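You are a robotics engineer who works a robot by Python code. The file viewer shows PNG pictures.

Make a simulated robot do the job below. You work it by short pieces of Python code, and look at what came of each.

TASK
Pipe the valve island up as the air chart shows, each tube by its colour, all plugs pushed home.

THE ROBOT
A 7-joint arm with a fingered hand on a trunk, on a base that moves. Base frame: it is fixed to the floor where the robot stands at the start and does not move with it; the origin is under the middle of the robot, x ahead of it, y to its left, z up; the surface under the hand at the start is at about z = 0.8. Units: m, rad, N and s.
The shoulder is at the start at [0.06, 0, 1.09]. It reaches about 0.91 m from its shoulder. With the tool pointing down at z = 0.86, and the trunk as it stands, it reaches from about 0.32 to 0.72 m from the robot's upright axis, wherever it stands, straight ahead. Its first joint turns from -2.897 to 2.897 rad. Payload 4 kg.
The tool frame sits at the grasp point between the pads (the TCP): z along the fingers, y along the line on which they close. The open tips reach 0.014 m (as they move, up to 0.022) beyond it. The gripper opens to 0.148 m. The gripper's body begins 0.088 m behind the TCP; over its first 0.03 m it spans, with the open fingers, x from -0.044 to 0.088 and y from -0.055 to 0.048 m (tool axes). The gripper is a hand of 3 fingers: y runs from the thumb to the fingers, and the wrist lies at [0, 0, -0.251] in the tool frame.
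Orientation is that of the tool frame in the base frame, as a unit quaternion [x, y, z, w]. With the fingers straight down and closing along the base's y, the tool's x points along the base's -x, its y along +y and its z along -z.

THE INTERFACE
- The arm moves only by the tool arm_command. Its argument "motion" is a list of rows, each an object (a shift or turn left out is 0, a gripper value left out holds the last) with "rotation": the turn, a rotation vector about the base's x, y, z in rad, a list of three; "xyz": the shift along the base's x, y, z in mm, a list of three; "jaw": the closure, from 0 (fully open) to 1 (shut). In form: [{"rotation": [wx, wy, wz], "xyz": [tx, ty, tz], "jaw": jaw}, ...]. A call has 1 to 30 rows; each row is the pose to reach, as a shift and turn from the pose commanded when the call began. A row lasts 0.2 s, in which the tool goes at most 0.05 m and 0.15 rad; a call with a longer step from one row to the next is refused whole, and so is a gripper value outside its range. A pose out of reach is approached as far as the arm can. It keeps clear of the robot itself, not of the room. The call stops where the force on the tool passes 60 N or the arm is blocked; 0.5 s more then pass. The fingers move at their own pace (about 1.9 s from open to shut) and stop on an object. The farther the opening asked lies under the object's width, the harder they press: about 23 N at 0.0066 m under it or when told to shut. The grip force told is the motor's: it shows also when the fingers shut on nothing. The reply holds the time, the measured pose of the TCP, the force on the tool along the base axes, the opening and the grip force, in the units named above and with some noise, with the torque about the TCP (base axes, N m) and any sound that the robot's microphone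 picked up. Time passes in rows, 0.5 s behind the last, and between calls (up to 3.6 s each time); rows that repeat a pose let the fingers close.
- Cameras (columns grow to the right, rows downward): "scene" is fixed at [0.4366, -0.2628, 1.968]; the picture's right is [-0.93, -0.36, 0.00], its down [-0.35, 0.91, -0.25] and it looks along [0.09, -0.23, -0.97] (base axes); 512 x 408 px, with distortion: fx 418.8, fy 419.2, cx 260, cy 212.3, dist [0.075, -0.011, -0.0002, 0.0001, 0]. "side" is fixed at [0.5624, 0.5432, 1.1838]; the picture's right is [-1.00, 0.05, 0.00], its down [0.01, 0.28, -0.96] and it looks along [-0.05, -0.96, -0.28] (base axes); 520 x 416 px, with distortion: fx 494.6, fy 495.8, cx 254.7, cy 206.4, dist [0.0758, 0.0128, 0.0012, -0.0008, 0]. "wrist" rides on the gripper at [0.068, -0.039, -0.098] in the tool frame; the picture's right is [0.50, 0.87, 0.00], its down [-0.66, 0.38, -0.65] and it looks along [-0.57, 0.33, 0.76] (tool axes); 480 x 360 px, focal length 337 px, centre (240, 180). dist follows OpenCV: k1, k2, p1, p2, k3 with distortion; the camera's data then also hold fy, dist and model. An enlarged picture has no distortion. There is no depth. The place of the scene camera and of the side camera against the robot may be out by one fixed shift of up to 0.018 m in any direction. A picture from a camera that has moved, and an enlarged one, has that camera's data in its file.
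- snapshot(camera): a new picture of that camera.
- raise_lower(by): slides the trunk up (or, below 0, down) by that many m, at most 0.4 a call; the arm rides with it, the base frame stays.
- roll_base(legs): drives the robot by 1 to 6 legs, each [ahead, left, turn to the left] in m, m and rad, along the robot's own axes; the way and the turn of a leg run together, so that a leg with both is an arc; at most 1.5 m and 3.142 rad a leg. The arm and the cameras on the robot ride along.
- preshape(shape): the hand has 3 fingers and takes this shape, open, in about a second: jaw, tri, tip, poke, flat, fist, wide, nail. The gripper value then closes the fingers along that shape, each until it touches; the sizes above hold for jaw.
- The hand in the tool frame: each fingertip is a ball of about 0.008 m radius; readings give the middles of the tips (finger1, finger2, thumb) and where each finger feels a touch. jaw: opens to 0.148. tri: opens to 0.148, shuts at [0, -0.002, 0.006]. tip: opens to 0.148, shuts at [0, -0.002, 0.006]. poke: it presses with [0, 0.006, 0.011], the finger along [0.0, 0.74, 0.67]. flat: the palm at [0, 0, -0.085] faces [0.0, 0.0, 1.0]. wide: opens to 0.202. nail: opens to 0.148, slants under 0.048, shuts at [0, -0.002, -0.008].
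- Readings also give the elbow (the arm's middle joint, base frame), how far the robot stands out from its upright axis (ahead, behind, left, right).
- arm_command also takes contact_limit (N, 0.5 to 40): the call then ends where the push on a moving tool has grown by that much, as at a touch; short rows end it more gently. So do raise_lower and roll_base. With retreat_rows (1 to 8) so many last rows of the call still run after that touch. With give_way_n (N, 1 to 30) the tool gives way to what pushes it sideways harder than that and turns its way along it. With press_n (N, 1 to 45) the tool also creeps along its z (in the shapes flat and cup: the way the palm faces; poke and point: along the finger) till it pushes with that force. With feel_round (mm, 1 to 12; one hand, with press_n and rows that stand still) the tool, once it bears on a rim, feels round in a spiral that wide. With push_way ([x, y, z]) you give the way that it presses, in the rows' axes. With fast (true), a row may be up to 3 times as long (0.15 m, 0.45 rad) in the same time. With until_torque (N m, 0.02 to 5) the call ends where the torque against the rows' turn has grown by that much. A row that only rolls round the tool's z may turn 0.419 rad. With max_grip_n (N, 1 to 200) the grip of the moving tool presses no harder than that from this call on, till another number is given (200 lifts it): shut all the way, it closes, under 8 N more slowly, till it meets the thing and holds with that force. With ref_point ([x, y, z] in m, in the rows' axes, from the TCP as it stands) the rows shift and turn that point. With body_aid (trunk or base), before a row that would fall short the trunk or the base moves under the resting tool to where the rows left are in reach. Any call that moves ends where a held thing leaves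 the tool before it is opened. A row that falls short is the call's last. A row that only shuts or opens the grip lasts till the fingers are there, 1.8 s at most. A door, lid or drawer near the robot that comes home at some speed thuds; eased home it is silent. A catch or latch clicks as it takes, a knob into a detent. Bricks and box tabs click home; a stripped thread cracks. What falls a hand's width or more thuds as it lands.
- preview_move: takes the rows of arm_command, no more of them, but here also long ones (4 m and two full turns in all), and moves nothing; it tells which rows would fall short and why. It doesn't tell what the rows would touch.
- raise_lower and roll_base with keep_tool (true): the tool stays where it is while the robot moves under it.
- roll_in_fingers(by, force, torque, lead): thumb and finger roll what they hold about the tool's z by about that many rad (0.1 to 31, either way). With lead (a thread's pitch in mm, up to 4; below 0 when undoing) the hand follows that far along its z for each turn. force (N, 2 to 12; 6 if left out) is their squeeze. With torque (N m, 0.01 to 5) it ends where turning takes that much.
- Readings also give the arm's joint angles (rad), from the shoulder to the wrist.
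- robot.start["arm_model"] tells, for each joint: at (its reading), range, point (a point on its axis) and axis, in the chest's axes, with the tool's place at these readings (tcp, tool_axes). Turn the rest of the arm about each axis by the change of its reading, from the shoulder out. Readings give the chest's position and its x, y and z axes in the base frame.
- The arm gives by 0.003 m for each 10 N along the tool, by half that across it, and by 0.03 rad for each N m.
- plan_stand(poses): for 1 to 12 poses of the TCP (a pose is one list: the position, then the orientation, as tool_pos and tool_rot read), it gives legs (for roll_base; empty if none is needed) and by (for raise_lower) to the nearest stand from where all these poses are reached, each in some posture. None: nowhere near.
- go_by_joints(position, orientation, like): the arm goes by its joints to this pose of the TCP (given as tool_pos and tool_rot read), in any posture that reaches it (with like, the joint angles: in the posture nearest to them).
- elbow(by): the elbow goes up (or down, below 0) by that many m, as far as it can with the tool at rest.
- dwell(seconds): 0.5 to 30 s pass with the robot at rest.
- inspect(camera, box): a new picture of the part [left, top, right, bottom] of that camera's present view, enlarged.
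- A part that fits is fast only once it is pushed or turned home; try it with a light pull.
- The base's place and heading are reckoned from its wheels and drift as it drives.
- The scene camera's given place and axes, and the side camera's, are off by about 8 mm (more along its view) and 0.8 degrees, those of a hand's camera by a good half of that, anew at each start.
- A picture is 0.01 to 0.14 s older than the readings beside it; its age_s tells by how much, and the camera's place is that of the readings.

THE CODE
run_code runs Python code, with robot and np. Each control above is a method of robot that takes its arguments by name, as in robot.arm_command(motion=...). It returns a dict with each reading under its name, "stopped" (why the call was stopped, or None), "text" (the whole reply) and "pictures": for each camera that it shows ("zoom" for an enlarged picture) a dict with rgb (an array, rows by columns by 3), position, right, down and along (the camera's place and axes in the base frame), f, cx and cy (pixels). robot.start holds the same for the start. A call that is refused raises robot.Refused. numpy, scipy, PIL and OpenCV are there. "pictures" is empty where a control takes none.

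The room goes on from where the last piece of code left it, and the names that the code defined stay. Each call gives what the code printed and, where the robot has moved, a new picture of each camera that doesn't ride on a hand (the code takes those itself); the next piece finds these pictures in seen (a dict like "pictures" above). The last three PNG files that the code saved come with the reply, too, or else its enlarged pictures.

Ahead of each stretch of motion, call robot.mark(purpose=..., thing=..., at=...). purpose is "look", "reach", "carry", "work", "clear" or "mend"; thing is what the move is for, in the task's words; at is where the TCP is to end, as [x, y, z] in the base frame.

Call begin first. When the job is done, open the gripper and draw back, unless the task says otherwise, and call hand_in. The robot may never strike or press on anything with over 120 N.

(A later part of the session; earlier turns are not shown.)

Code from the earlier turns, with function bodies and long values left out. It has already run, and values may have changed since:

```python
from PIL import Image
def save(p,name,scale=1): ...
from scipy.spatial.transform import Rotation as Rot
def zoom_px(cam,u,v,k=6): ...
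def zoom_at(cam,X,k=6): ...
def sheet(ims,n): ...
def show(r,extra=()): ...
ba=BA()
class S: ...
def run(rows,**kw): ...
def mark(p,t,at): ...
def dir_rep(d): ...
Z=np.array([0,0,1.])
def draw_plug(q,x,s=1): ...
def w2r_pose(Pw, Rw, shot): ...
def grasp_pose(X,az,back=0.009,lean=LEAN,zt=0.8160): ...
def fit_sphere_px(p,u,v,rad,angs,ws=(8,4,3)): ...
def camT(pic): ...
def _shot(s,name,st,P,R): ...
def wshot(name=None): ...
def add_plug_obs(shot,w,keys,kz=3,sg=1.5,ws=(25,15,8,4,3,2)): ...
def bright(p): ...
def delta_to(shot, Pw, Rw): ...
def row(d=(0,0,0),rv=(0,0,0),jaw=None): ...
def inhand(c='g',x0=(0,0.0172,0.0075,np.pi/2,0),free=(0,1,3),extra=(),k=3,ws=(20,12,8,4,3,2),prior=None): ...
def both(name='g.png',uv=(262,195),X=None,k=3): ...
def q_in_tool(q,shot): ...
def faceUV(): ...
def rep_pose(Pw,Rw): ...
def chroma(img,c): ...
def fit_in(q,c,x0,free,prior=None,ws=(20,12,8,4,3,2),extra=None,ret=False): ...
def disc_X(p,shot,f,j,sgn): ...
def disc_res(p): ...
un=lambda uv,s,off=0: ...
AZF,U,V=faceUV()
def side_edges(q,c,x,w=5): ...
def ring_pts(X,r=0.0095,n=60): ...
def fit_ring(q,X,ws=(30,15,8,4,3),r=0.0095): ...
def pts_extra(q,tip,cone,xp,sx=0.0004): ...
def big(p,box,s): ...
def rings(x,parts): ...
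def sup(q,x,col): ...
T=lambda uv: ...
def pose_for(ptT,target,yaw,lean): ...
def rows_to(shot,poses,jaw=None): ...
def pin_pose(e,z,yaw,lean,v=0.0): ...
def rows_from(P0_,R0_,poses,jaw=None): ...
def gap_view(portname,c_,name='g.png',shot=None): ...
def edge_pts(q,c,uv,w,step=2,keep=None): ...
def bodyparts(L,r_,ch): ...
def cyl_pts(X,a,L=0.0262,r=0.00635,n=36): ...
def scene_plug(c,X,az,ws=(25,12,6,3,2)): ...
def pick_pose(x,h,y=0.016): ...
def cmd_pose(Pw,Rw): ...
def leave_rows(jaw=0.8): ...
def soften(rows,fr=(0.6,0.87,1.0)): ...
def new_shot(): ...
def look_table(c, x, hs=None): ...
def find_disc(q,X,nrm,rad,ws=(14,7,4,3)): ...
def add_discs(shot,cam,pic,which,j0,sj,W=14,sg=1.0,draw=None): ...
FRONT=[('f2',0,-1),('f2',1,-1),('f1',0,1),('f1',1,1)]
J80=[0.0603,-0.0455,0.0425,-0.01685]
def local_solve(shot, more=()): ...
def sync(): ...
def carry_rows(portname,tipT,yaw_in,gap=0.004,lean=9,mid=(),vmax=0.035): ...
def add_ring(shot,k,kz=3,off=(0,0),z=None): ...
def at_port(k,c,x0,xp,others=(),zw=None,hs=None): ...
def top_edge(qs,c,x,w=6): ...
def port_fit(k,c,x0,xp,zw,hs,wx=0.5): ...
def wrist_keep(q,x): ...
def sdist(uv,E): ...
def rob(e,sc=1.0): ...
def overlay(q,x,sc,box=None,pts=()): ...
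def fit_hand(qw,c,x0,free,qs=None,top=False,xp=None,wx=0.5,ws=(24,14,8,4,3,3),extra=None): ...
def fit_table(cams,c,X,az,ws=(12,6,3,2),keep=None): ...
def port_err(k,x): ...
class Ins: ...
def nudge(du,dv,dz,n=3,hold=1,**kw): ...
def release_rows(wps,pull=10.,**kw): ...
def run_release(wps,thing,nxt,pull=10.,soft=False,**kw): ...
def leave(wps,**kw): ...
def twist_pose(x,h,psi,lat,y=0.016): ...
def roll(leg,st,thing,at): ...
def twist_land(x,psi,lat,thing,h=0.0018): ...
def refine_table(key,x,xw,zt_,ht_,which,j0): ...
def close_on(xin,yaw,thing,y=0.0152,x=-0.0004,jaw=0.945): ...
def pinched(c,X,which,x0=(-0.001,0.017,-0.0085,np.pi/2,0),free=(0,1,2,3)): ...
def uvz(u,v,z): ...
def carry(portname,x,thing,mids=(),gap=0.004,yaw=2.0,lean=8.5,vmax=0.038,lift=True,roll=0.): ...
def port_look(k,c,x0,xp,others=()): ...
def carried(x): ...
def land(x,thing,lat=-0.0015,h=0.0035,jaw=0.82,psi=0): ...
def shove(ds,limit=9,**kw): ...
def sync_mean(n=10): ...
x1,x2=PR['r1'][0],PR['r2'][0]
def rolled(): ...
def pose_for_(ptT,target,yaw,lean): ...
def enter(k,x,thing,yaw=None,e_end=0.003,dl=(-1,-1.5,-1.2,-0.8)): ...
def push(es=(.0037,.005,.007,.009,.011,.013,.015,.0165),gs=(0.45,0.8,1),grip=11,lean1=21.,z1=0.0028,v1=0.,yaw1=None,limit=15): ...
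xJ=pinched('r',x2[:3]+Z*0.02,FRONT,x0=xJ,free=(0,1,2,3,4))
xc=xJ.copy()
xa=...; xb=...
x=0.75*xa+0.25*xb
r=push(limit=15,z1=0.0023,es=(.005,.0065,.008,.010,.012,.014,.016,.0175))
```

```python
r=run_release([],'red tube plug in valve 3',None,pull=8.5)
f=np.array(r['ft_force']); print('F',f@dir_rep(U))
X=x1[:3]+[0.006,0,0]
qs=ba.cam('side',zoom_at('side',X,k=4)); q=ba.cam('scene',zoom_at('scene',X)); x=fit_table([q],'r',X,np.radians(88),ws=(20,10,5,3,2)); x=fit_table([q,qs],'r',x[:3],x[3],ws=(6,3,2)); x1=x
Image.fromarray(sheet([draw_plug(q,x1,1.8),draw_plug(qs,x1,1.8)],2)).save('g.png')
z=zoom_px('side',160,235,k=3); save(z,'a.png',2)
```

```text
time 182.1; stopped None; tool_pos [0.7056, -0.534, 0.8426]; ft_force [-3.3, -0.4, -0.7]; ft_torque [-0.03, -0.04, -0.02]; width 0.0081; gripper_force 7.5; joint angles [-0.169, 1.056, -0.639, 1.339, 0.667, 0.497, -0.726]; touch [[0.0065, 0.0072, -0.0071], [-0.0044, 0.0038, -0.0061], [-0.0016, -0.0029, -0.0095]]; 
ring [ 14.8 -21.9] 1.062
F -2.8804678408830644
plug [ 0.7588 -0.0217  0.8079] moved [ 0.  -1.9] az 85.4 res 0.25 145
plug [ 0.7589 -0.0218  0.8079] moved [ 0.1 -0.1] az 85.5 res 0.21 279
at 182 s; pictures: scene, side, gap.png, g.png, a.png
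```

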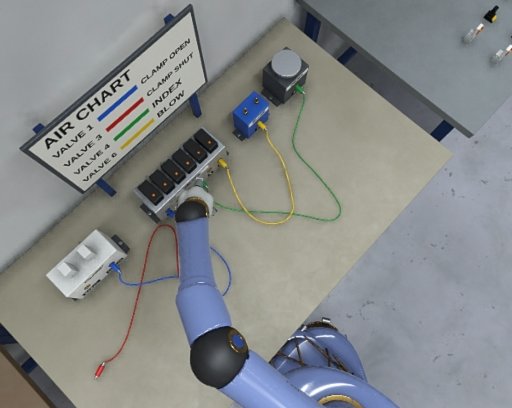

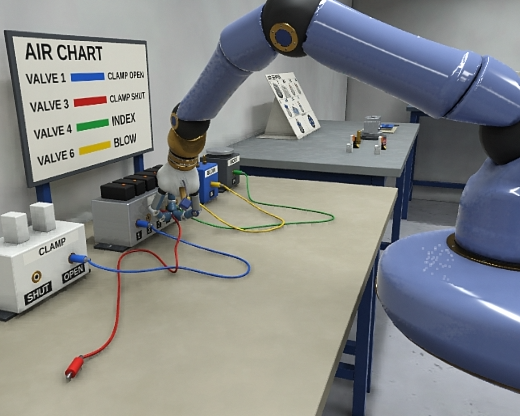

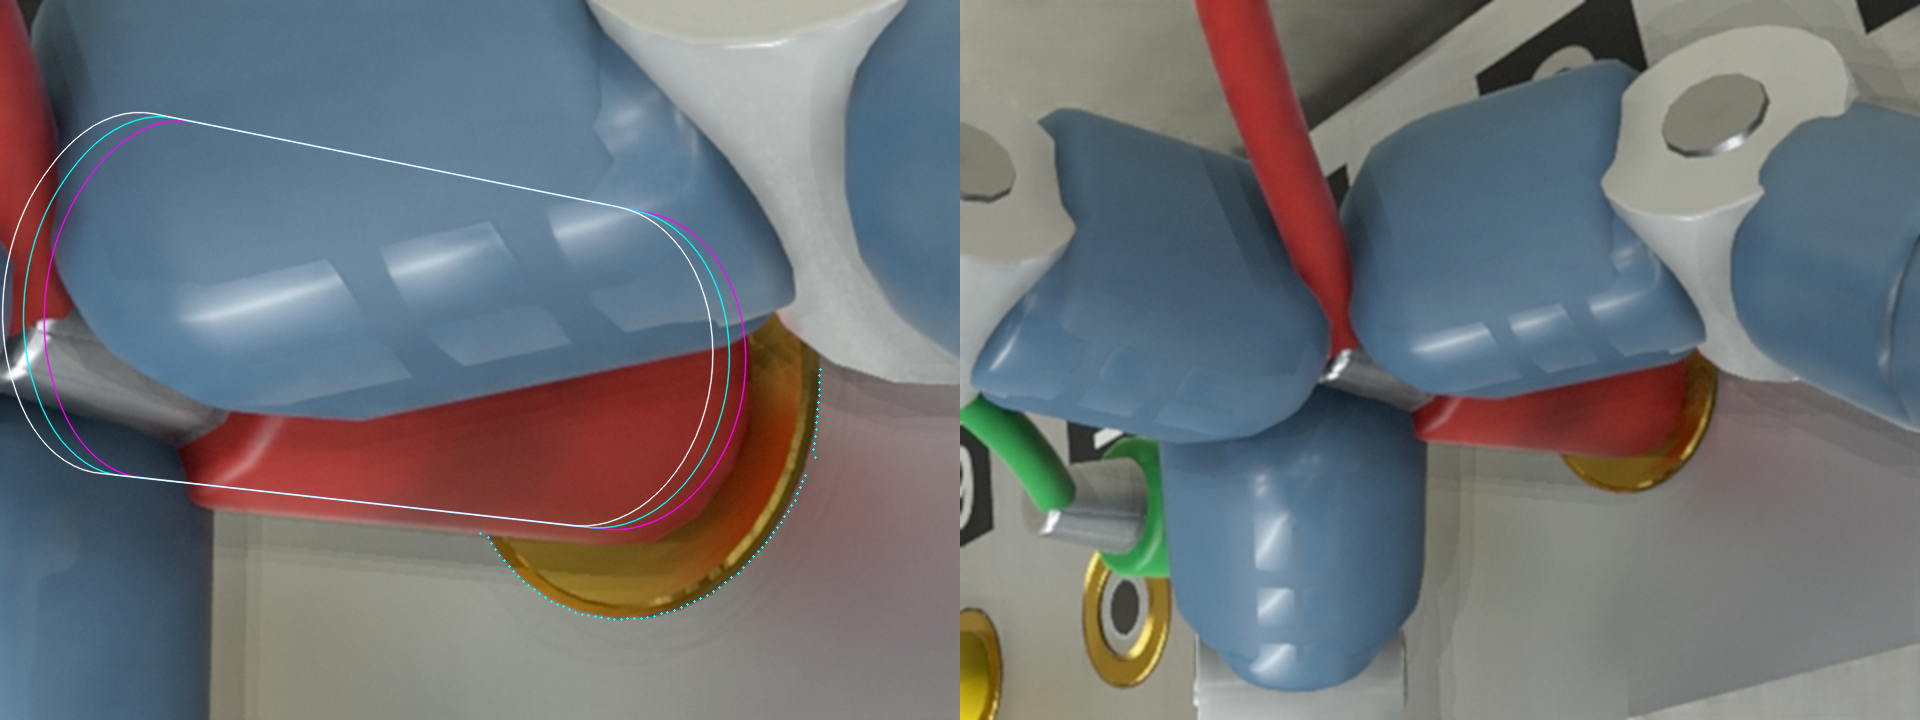

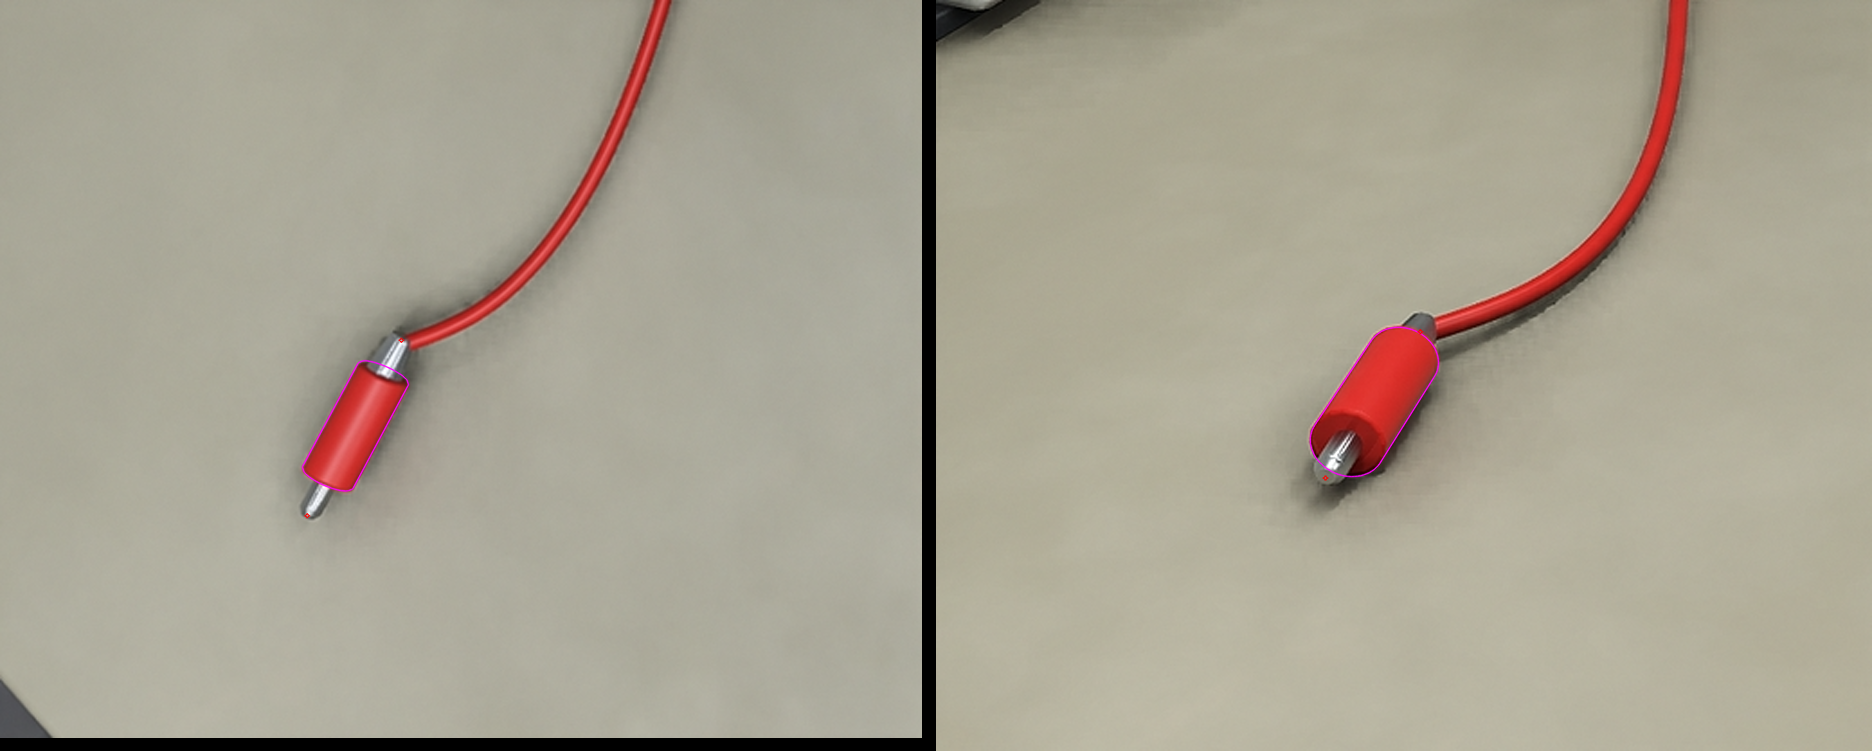

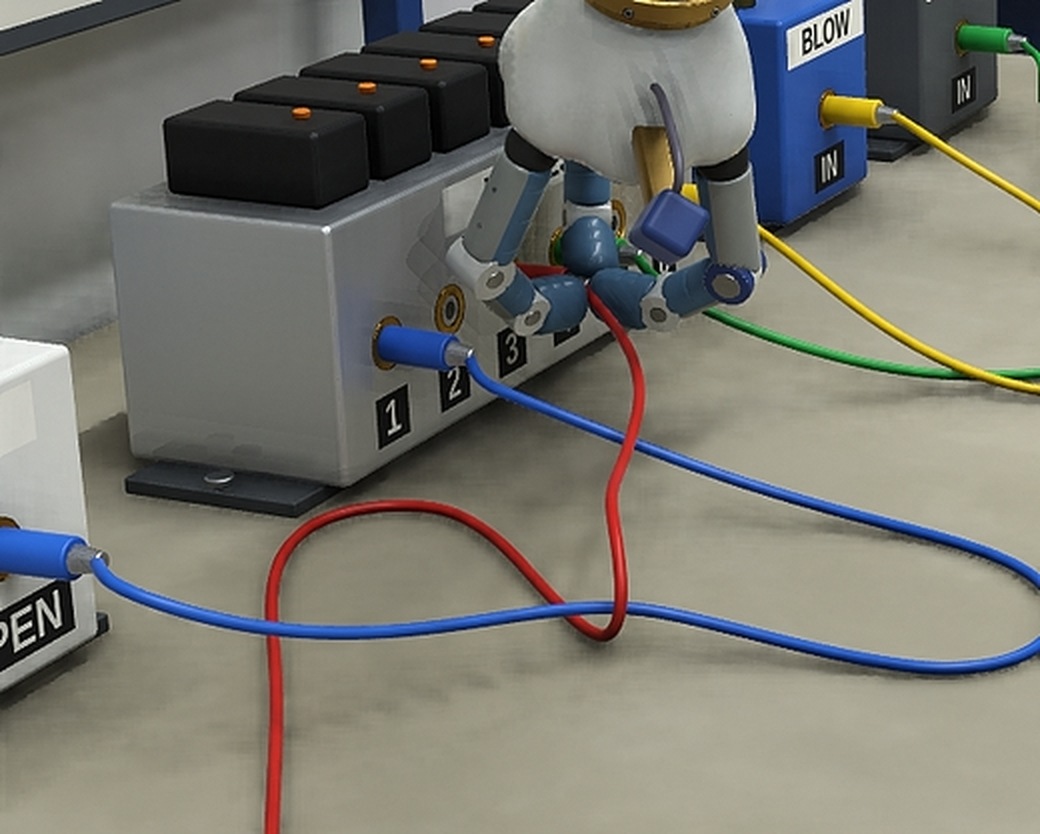

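```python
ROLL=0.
Pe,Re=cmd_pose(*pick_pose(x1,0.003)); rv=(Re*S.R.inv()).as_rotvec(); print(np.degrees(rv))
rows=soften(leave([(cmd_pose(uvz(0.775,-0.12,0.90),Re)[0],Rot.from_rotvec(rv*0.2)*S.R,0.8),(Pe+Z*0.045,Re,0.8),(Pe,Re,0.8)])); print(len(rows),robot.preview_move(motion=rows)['text'])
mark('reach','red tube, second plug',Pe)
r=run(rows); show(r,['touch','fingertips'])
xw,zt_,ht_=look_table('r',x1)
xin,yaw=refine_table('r1_188',x1,xw,zt_,ht_,FRONT,J80)
```

```text
[ 4.9015 29.9166 98.5868]
22 every row is in reach
fingertips at the last pose, as now bent (base frame): [[0.757, -0.042, 0.813], [0.777, -0.046, 0.815], [0.767, -0.056, 0.815]]
time 187.6; stopped None; tool_pos [0.7689, -0.0467, 0.8027]; ft_force [0.1, -0.4, -0.9]; ft_torque [-0.01, -0.02, -0.05]; width 0.0297; gripper_force 0.1; joint angles [-0.642, 1.068, -0.229, 1.169, 0.26, 0.929, -1.503]; touch None; fingertips [[0.0198, 0.0125, -0.0076], [-0.0194, 0.0107, -0.0085], [0.0001, -0.0232, -0.0084]]; 
plug [ 0.7605 -0.024   0.8079] moved [ 1.6 -2.2] az 85.5 res 0.2 280
tool [ 0.759  -0.0378  0.8035] in tool [-0.2534 13.85   -4.4049] 89.44950112361157
 disc side f2 1 [ 38.6 249. ] [-6.9  9.7] 1.03 60
 disc side f1 0 [412.5 157.1] [5.3 6.2] 1.03 60
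 disc side f1 1 [367.9 258.4] [ 6.6 10.2] 1.05 60
 disc wrist f1 1 [359.5 138.4] [ 4.7 -1.7] 1.01 50
solve (np.float64(4.738400503902268), 22) n [-0.85  2.06 -0.42  0.02 -0.18  0.36] sd [0.21 0.43 0.35] [ 0.3 -0.1 -0.9  2.3 -0.5  0.  -0.1  0.2  0.6 -0.6  0.9 -0.6  1.4  0.   0.4 -0.1 -0.3  0.2 -0.  -0.2  0.1 -0.5]
[ 0.7581 -0.0357  0.8031] [ 0.1277 13.6278 -4.8258] -0.5300187145280209 [ 0.0612 -0.0461  0.0439 -0.0168]
at 188 s; pictures: scene, side, g.png
```

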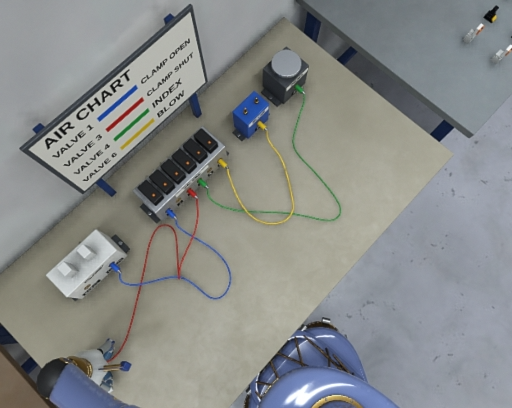

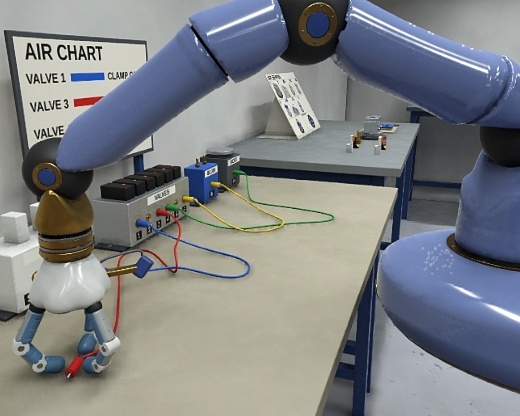

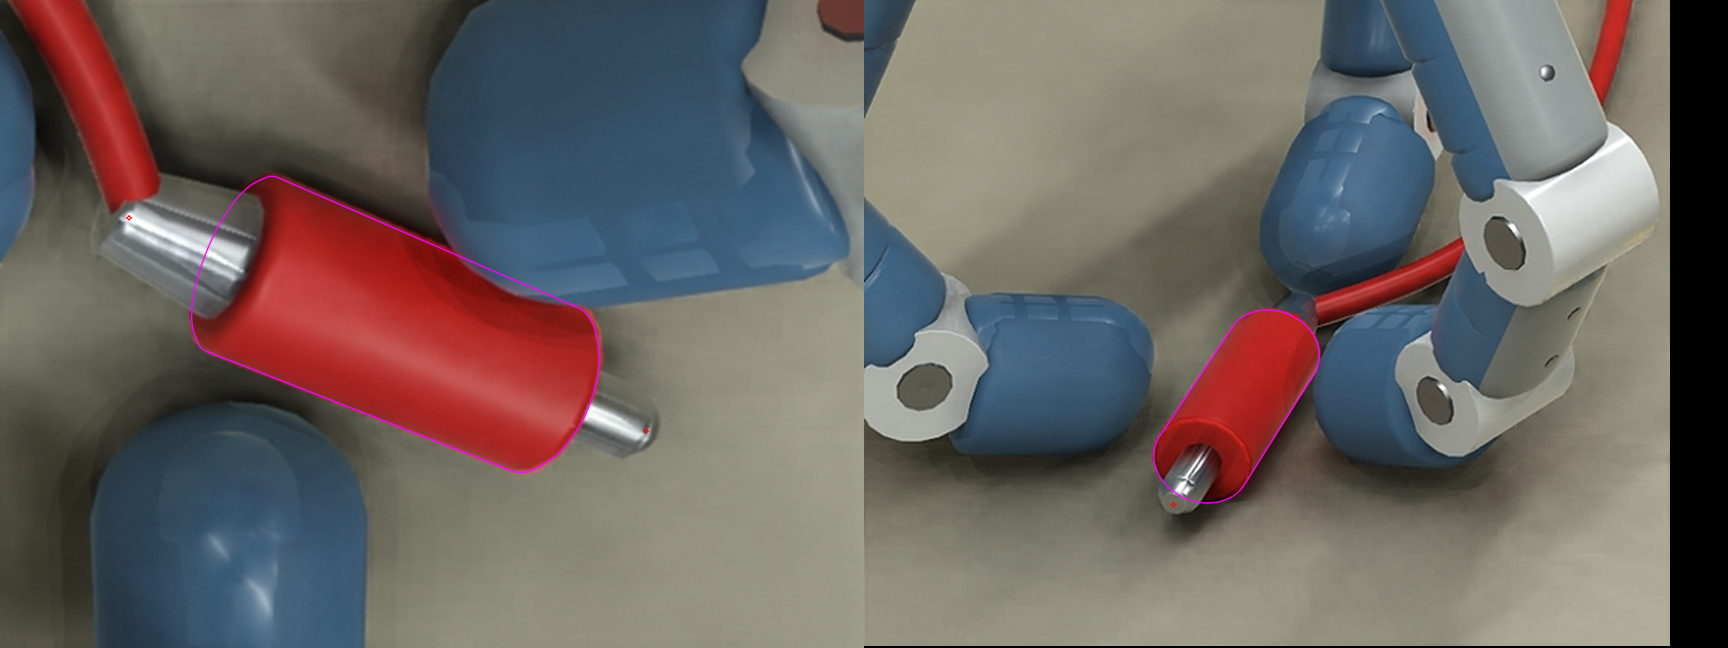

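```python
r=close_on(xin,0.,'red tube, second plug')
xJ=pinched('r',x1[:3]+Z*0.015,FRONT,free=(0,1,2,3)); sync(); print(S.P,r['tool_pos'])
```

```text
time 189.9; stopped None; tool_pos [0.7682, -0.0471, 0.7989]; ft_force [1.3, -0.2, 2.5]; ft_torque [0.05, -0.03, 0.03]; width 0.0133; gripper_force 3.8; joint angles [-0.639, 1.072, -0.227, 1.175, 0.26, 0.918, -1.506]; fingertips [[0.012, 0.0069, -0.0085], [-0.0121, 0.0055, -0.0096], [-0.0003, -0.0142, -0.0094]]; touch [[0.0075, 0.0053, -0.0073], [-0.0082, 0.0055, -0.0062], [-0.0008, -0.0105, -0.0036]]; mean force [0.07, 0.16, 1.3]; 
 disc side f2 1 [ 92.1 255.9] [12.6  2. ] 1.02 60
 disc side f1 0 [400.7 176. ] [11.4  2.2] 1.04 60
 disc side f1 1 [347.2 264.1] [10.3  2.4] 1.05 60
 disc wrist f1 0 [445.7 184.3] [-3.   0.6] 1.02 50
 disc wrist f1 1 [328.4 148.4] [-2.8  0.6] 1.0 48
solve (np.float64(4.67529125357124), 20) n [-2.24  0.13 -0.44  0.01 -0.84  0.64] sd [0.3  0.76 0.53] [-2.5  0.1 -0.5  0.  -0.4  0.3 -0.4  0.2 -0.4  0.2  0.7  0.1 -0.9 -0.  -0.2 -0.2  0.5 -0.4  1.4 -0.4]
[ 0.7579 -0.0381  0.7982] bench plug z in tool -0.009715439545232019
in hand [-0.9  16.01 -8.5 ] [91.8  0. ] res 0.13 [135] tip [-1.58 38.   -8.5 ] pinch [-0.62  7.02 -8.5 ]
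in hand [-0.87 16.   -8.53] [92.1  0. ] res 0.3 [135, 249] tip [-1.68 37.99 -8.53] pinch [-0.53  7.01 -8.53]
[ 0.7666 -0.0465  0.7982] [0.7682, -0.0471, 0.7989]
at 190 s; pictures: scene, side, g.png
```

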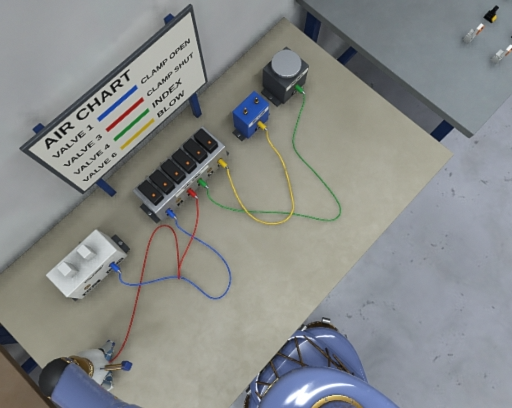

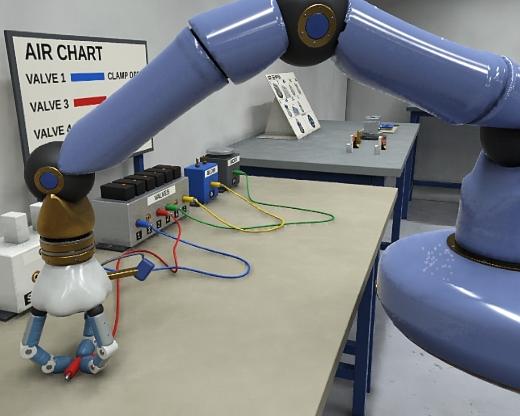

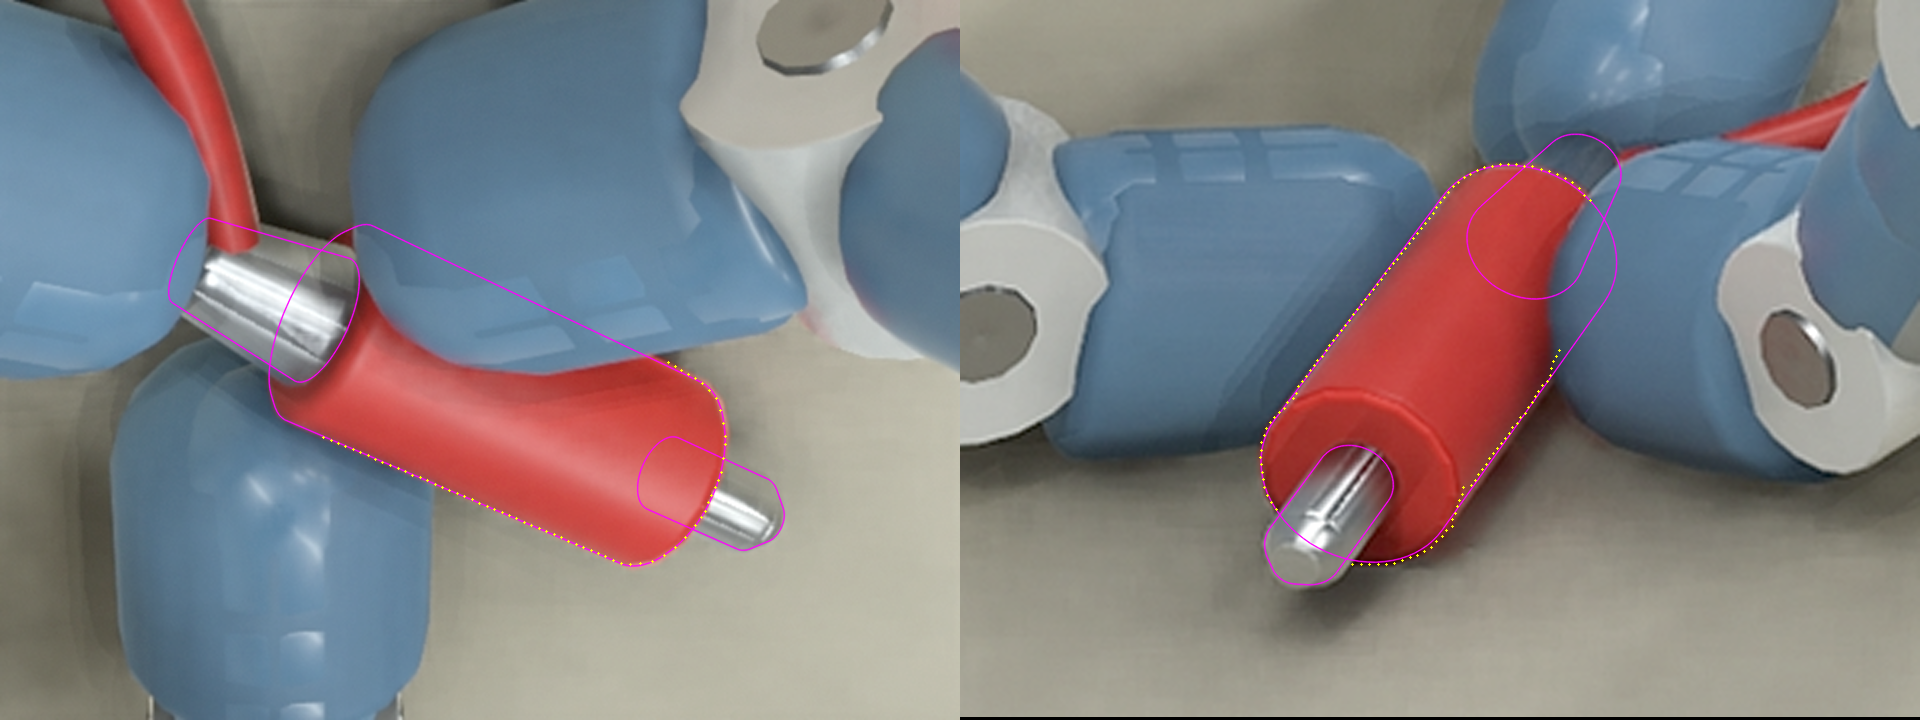

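```python
xc=xJ.copy(); xc[:3]+=[-0.0001,0,0.0004]
r=carry('shut',xc,'red tube plug to CLAMP SHUT',mids=[(uvz(0.735,0.20,0.852),0.6)],gap=0.006,yaw=2.5,lift=False)
if not r['stopped']: xa,xb=port_look('shut','r',xc,-0.0004,())
```

```text
21 every row is in reach
time 194.5; stopped None; tool_pos [0.8371, -0.1949, 0.8383]; ft_force [-0.5, -0.2, 0.0]; ft_torque [-0.01, 0.02, 0.0]; width 0.013; gripper_force 3.7; joint angles [-0.557, 1.194, -0.628, 0.929, 0.644, 1.028, -0.03]; fingertips [[0.013, 0.0065, -0.0079], [-0.0124, 0.0058, -0.0085], [-0.0003, -0.0142, -0.0094]]; touch [[0.0065, 0.0063, -0.0072], [-0.0069, 0.006, -0.0075], None]; 
 disc side f1 0 [100.3 194.7] [12.8  5.9] 1.02 60
 disc side f1 1 [184.1 278. ] [12.9  6. ] 1.02 59
 disc wrist f1 0 [445.6 184.1] [-3.1  0.5] 1.02 60
 disc wrist f1 1 [328.5 148. ] [-2.7  0.3] 1.01 60
solve (np.float64(1.1671039475722234), 18) n [-2.13 -0.19 -1.56 -0.21 -0.14  0.29] sd [0.81 1.75 0.84] [-1.1 -0.1 -0.8 -0.1 -0.   0.1 -0.4  0.1 -0.6  0.3 -0.1 -0.1 -0.  -0.  -0.  -0.   0.1  0. ]
 ring shut [-4.4  7.7] 0.989 86
solve (np.float64(3.270376017715331), 20) n [-3.14  2.8  -0.47  1.42 -0.84  3.45] sd [0.64 1.11 0.74] [ 0.3 -0.3 -1.6  1.4 -0.2  0.4 -0.2  0.9 -0.5  0.1 -0.7  0.1 -0.4  0.1 -0.2  0.3 -0.2  0.3  0.   0.5]
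in hand [-0.95 16.29 -8.11] [93.7  2.4] res 0.25 [130] tip [-2.37 38.22 -7.17] pinch [-0.37  7.31 -8.5 ]
   port - tip [ 4.9 -1.7 -0. ] yaw,pitch [-0.8  6. ]
in hand [-0.49 15.82 -8.65] [93.7  2.5] res 0.28 [131, 90] tip [-1.93 37.75 -7.69] pinch [ 0.1   6.85 -9.04]
   port - tip [ 5.5 -2.1 -0.5] yaw,pitch [-0.8  5.9]
at 195 s; pictures: scene, side, wF.png, g.png
```

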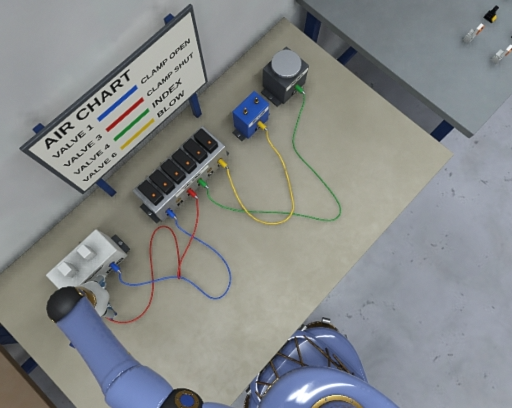

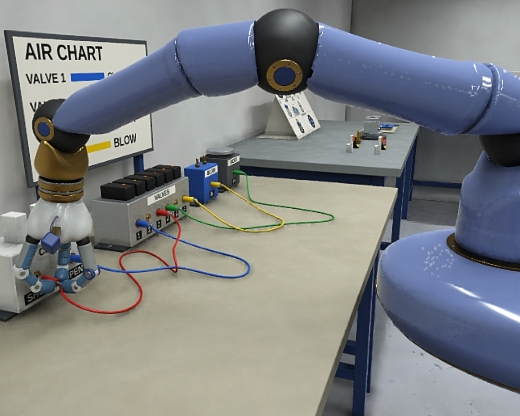

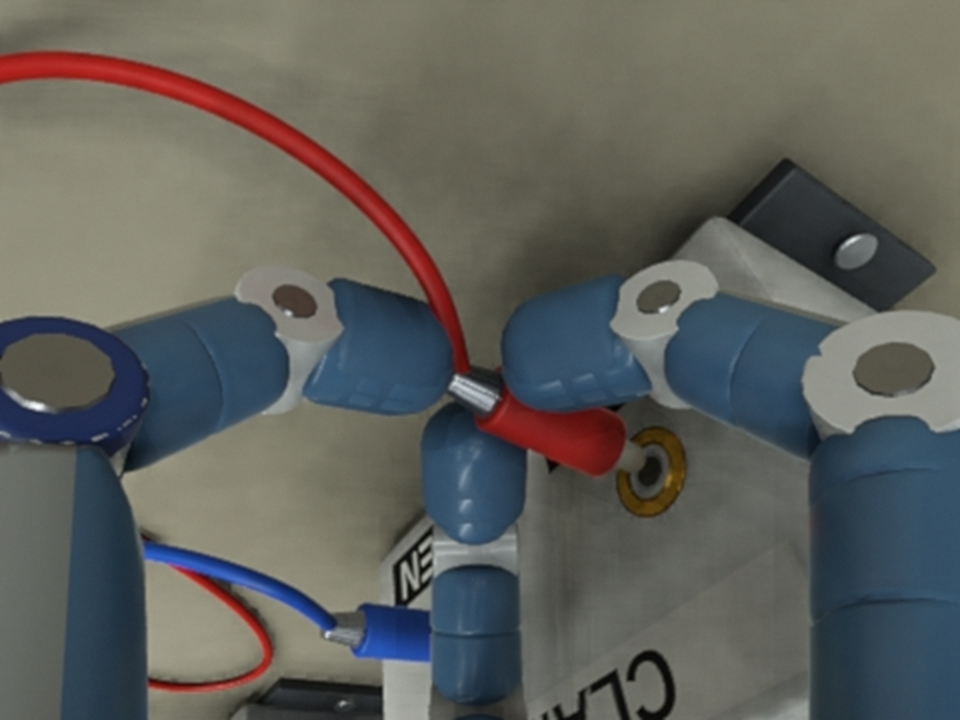

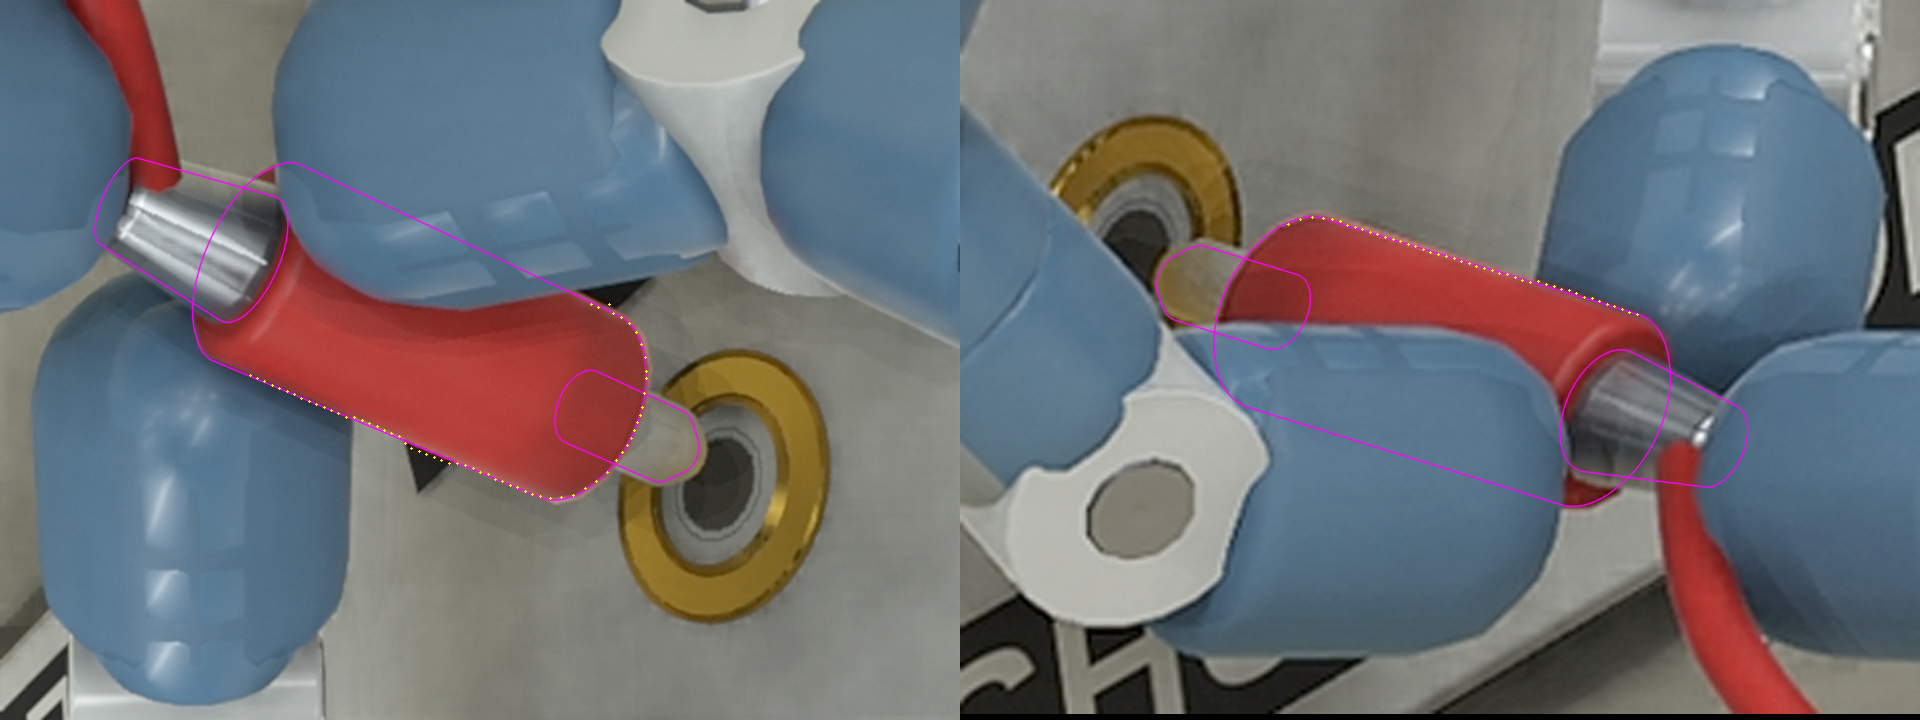

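```python
x=0.6*xa+0.4*xb
r=enter('shut',x,'red tube plug into CLAMP SHUT',yaw=3.5,dl=(-0.6,-1,-0.8,-0.5),e_end=0.0033)
```

```text
[[0.8, -2.9, 0.2], [2.9, -3.7, 0.5], [4.8, -4.5, 0.4], [6.8, -5.4, 0.2]]
time 195.7; stopped None; tool_pos [0.8427, -0.1997, 0.8381]; ft_force [-2.6, 1.2, -0.8]; ft_torque [0.01, -0.03, -0.02]; width 0.0129; gripper_force 3.2; joint angles [-0.529, 1.23, -0.63, 0.843, 0.632, 1.077, -0.016]; touch [[0.006, 0.0065, -0.0076], [-0.0063, 0.0064, -0.0072], [-0.0017, -0.0065, -0.0082]]; 
F [-2.9  0.1 -0.8]
at 196 s; pictures: scene, side, g.png
```

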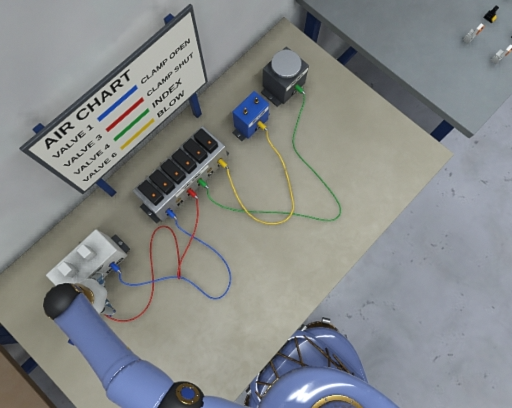

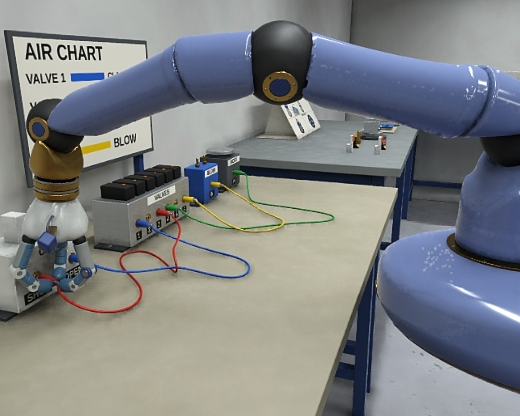

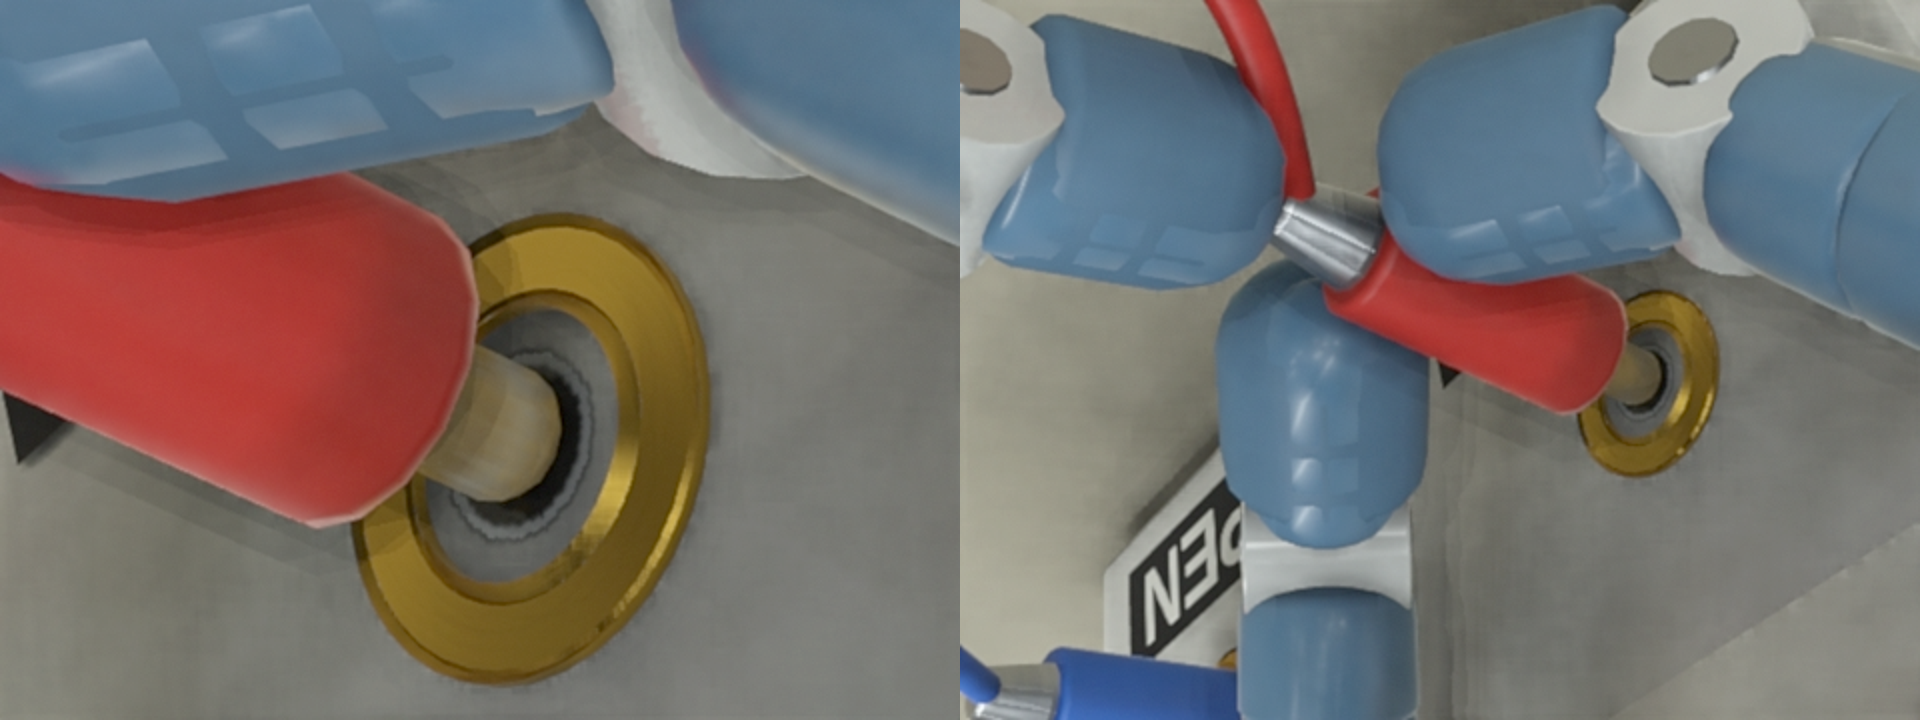

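```python
r=push(limit=15,z1=0.0032,es=(.004,.0052,.007,.009,.011,.013,.015,.0167))
```

```text
[-28.6   0.1  -3. ] [[0.6, -0.3, 2.2], [1.9, -0.9, 3.9], [3.9, -1.7, 4.9], [6.0, -2.6, 5.0], [8.2, -3.5, 5.0], [10.3, -4.4, 5.1], [12.5, -5.3, 5.2], [14.3, -6.1, 5.3]]
time 197.6; stopped None; tool_pos [0.853, -0.202, 0.8425]; ft_force [-12.4, 5.0, -2.8]; ft_torque [0.01, -0.02, 0.04]; width 0.0122; gripper_force 11.2; joint angles [-0.62, 1.105, -0.611, 1.164, 0.679, 0.696, -0.12]; fingertips [[0.0118, 0.0048, -0.0091], [-0.0117, 0.0018, -0.0095], [0.0002, -0.0141, -0.01]]; touch [[0.0055, 0.0043, -0.0034], [-0.0062, 0.0024, -0.0046], [-0.0021, -0.0091, -0.0075]]; 
['heard: snap']
ring [27.1  2.5] 1.023
at 198 s; pictures: scene, side, g.png
```

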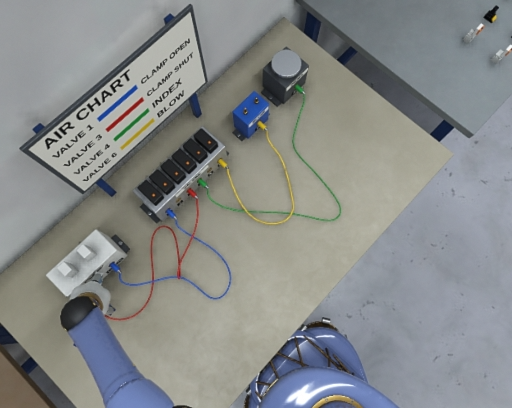

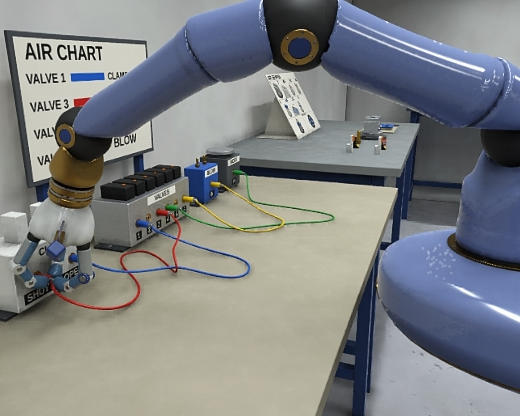

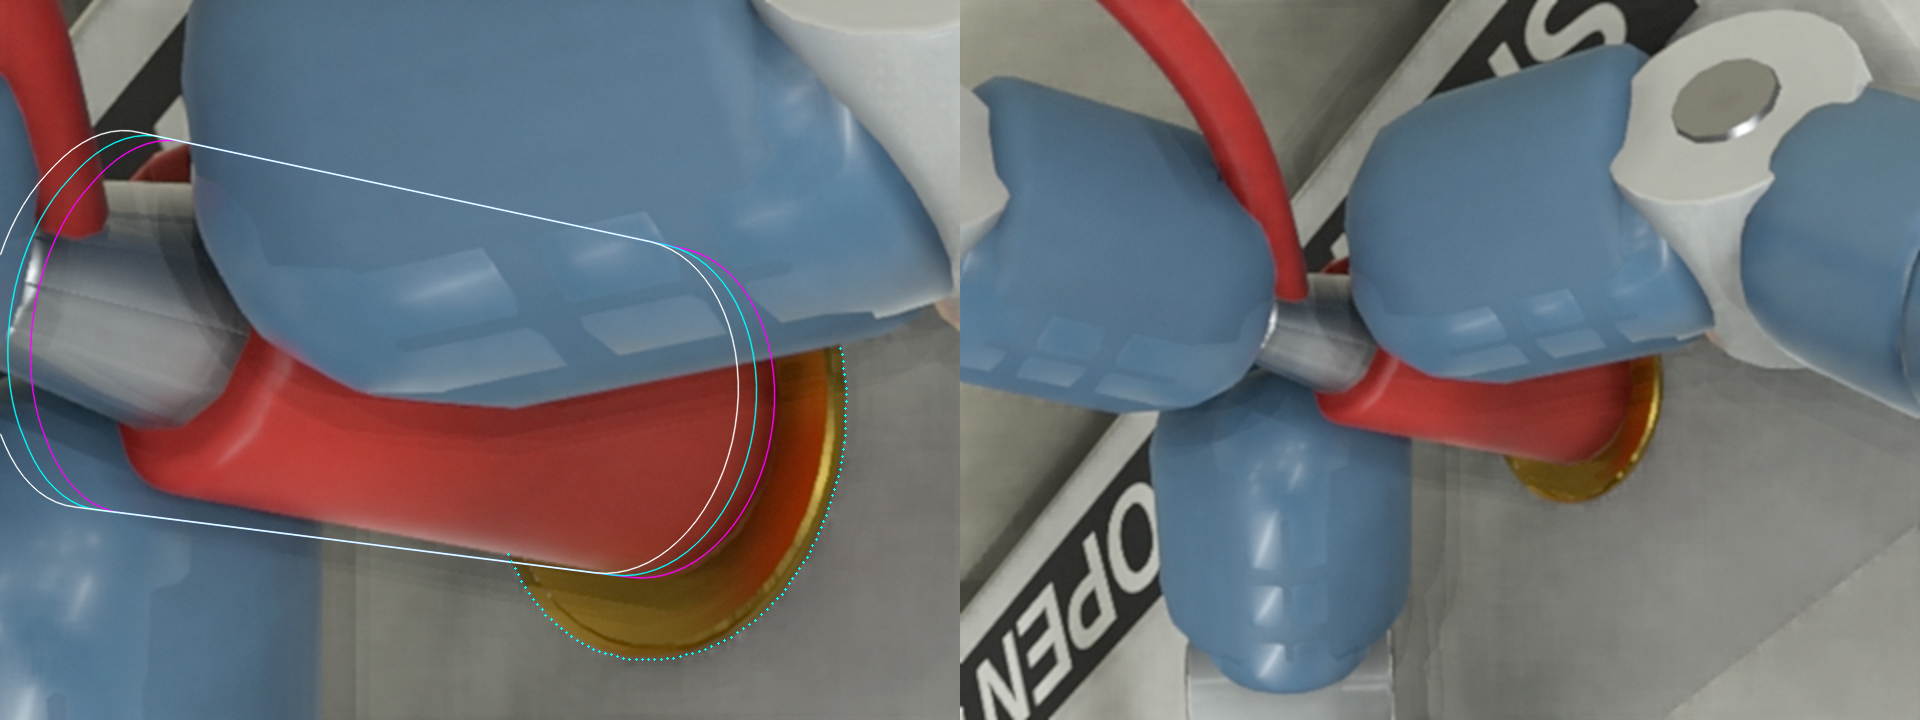

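```python
r=run_release([],'red tube plug in CLAMP SHUT',None,pull=8.)
f=np.array(r['ft_force']); print('F',f@dir_rep(U))
```

```text
time 198.5; stopped None; tool_pos [0.8502, -0.2022, 0.844]; ft_force [0.8, 0.3, -1.1]; ft_torque [0.0, 0.05, 0.02]; width 0.0106; gripper_force 7.3; joint angles [-0.63, 1.087, -0.607, 1.199, 0.679, 0.675, -0.129]; touch [[0.0063, 0.0055, -0.0027], [-0.0064, 0.0046, -0.0046], [-0.0008, -0.0051, -0.0076]]; 
ring [28.6  7.1] 1.039
F 0.6188629177194952
at 198 s; pictures: scene, side, gap.png
```

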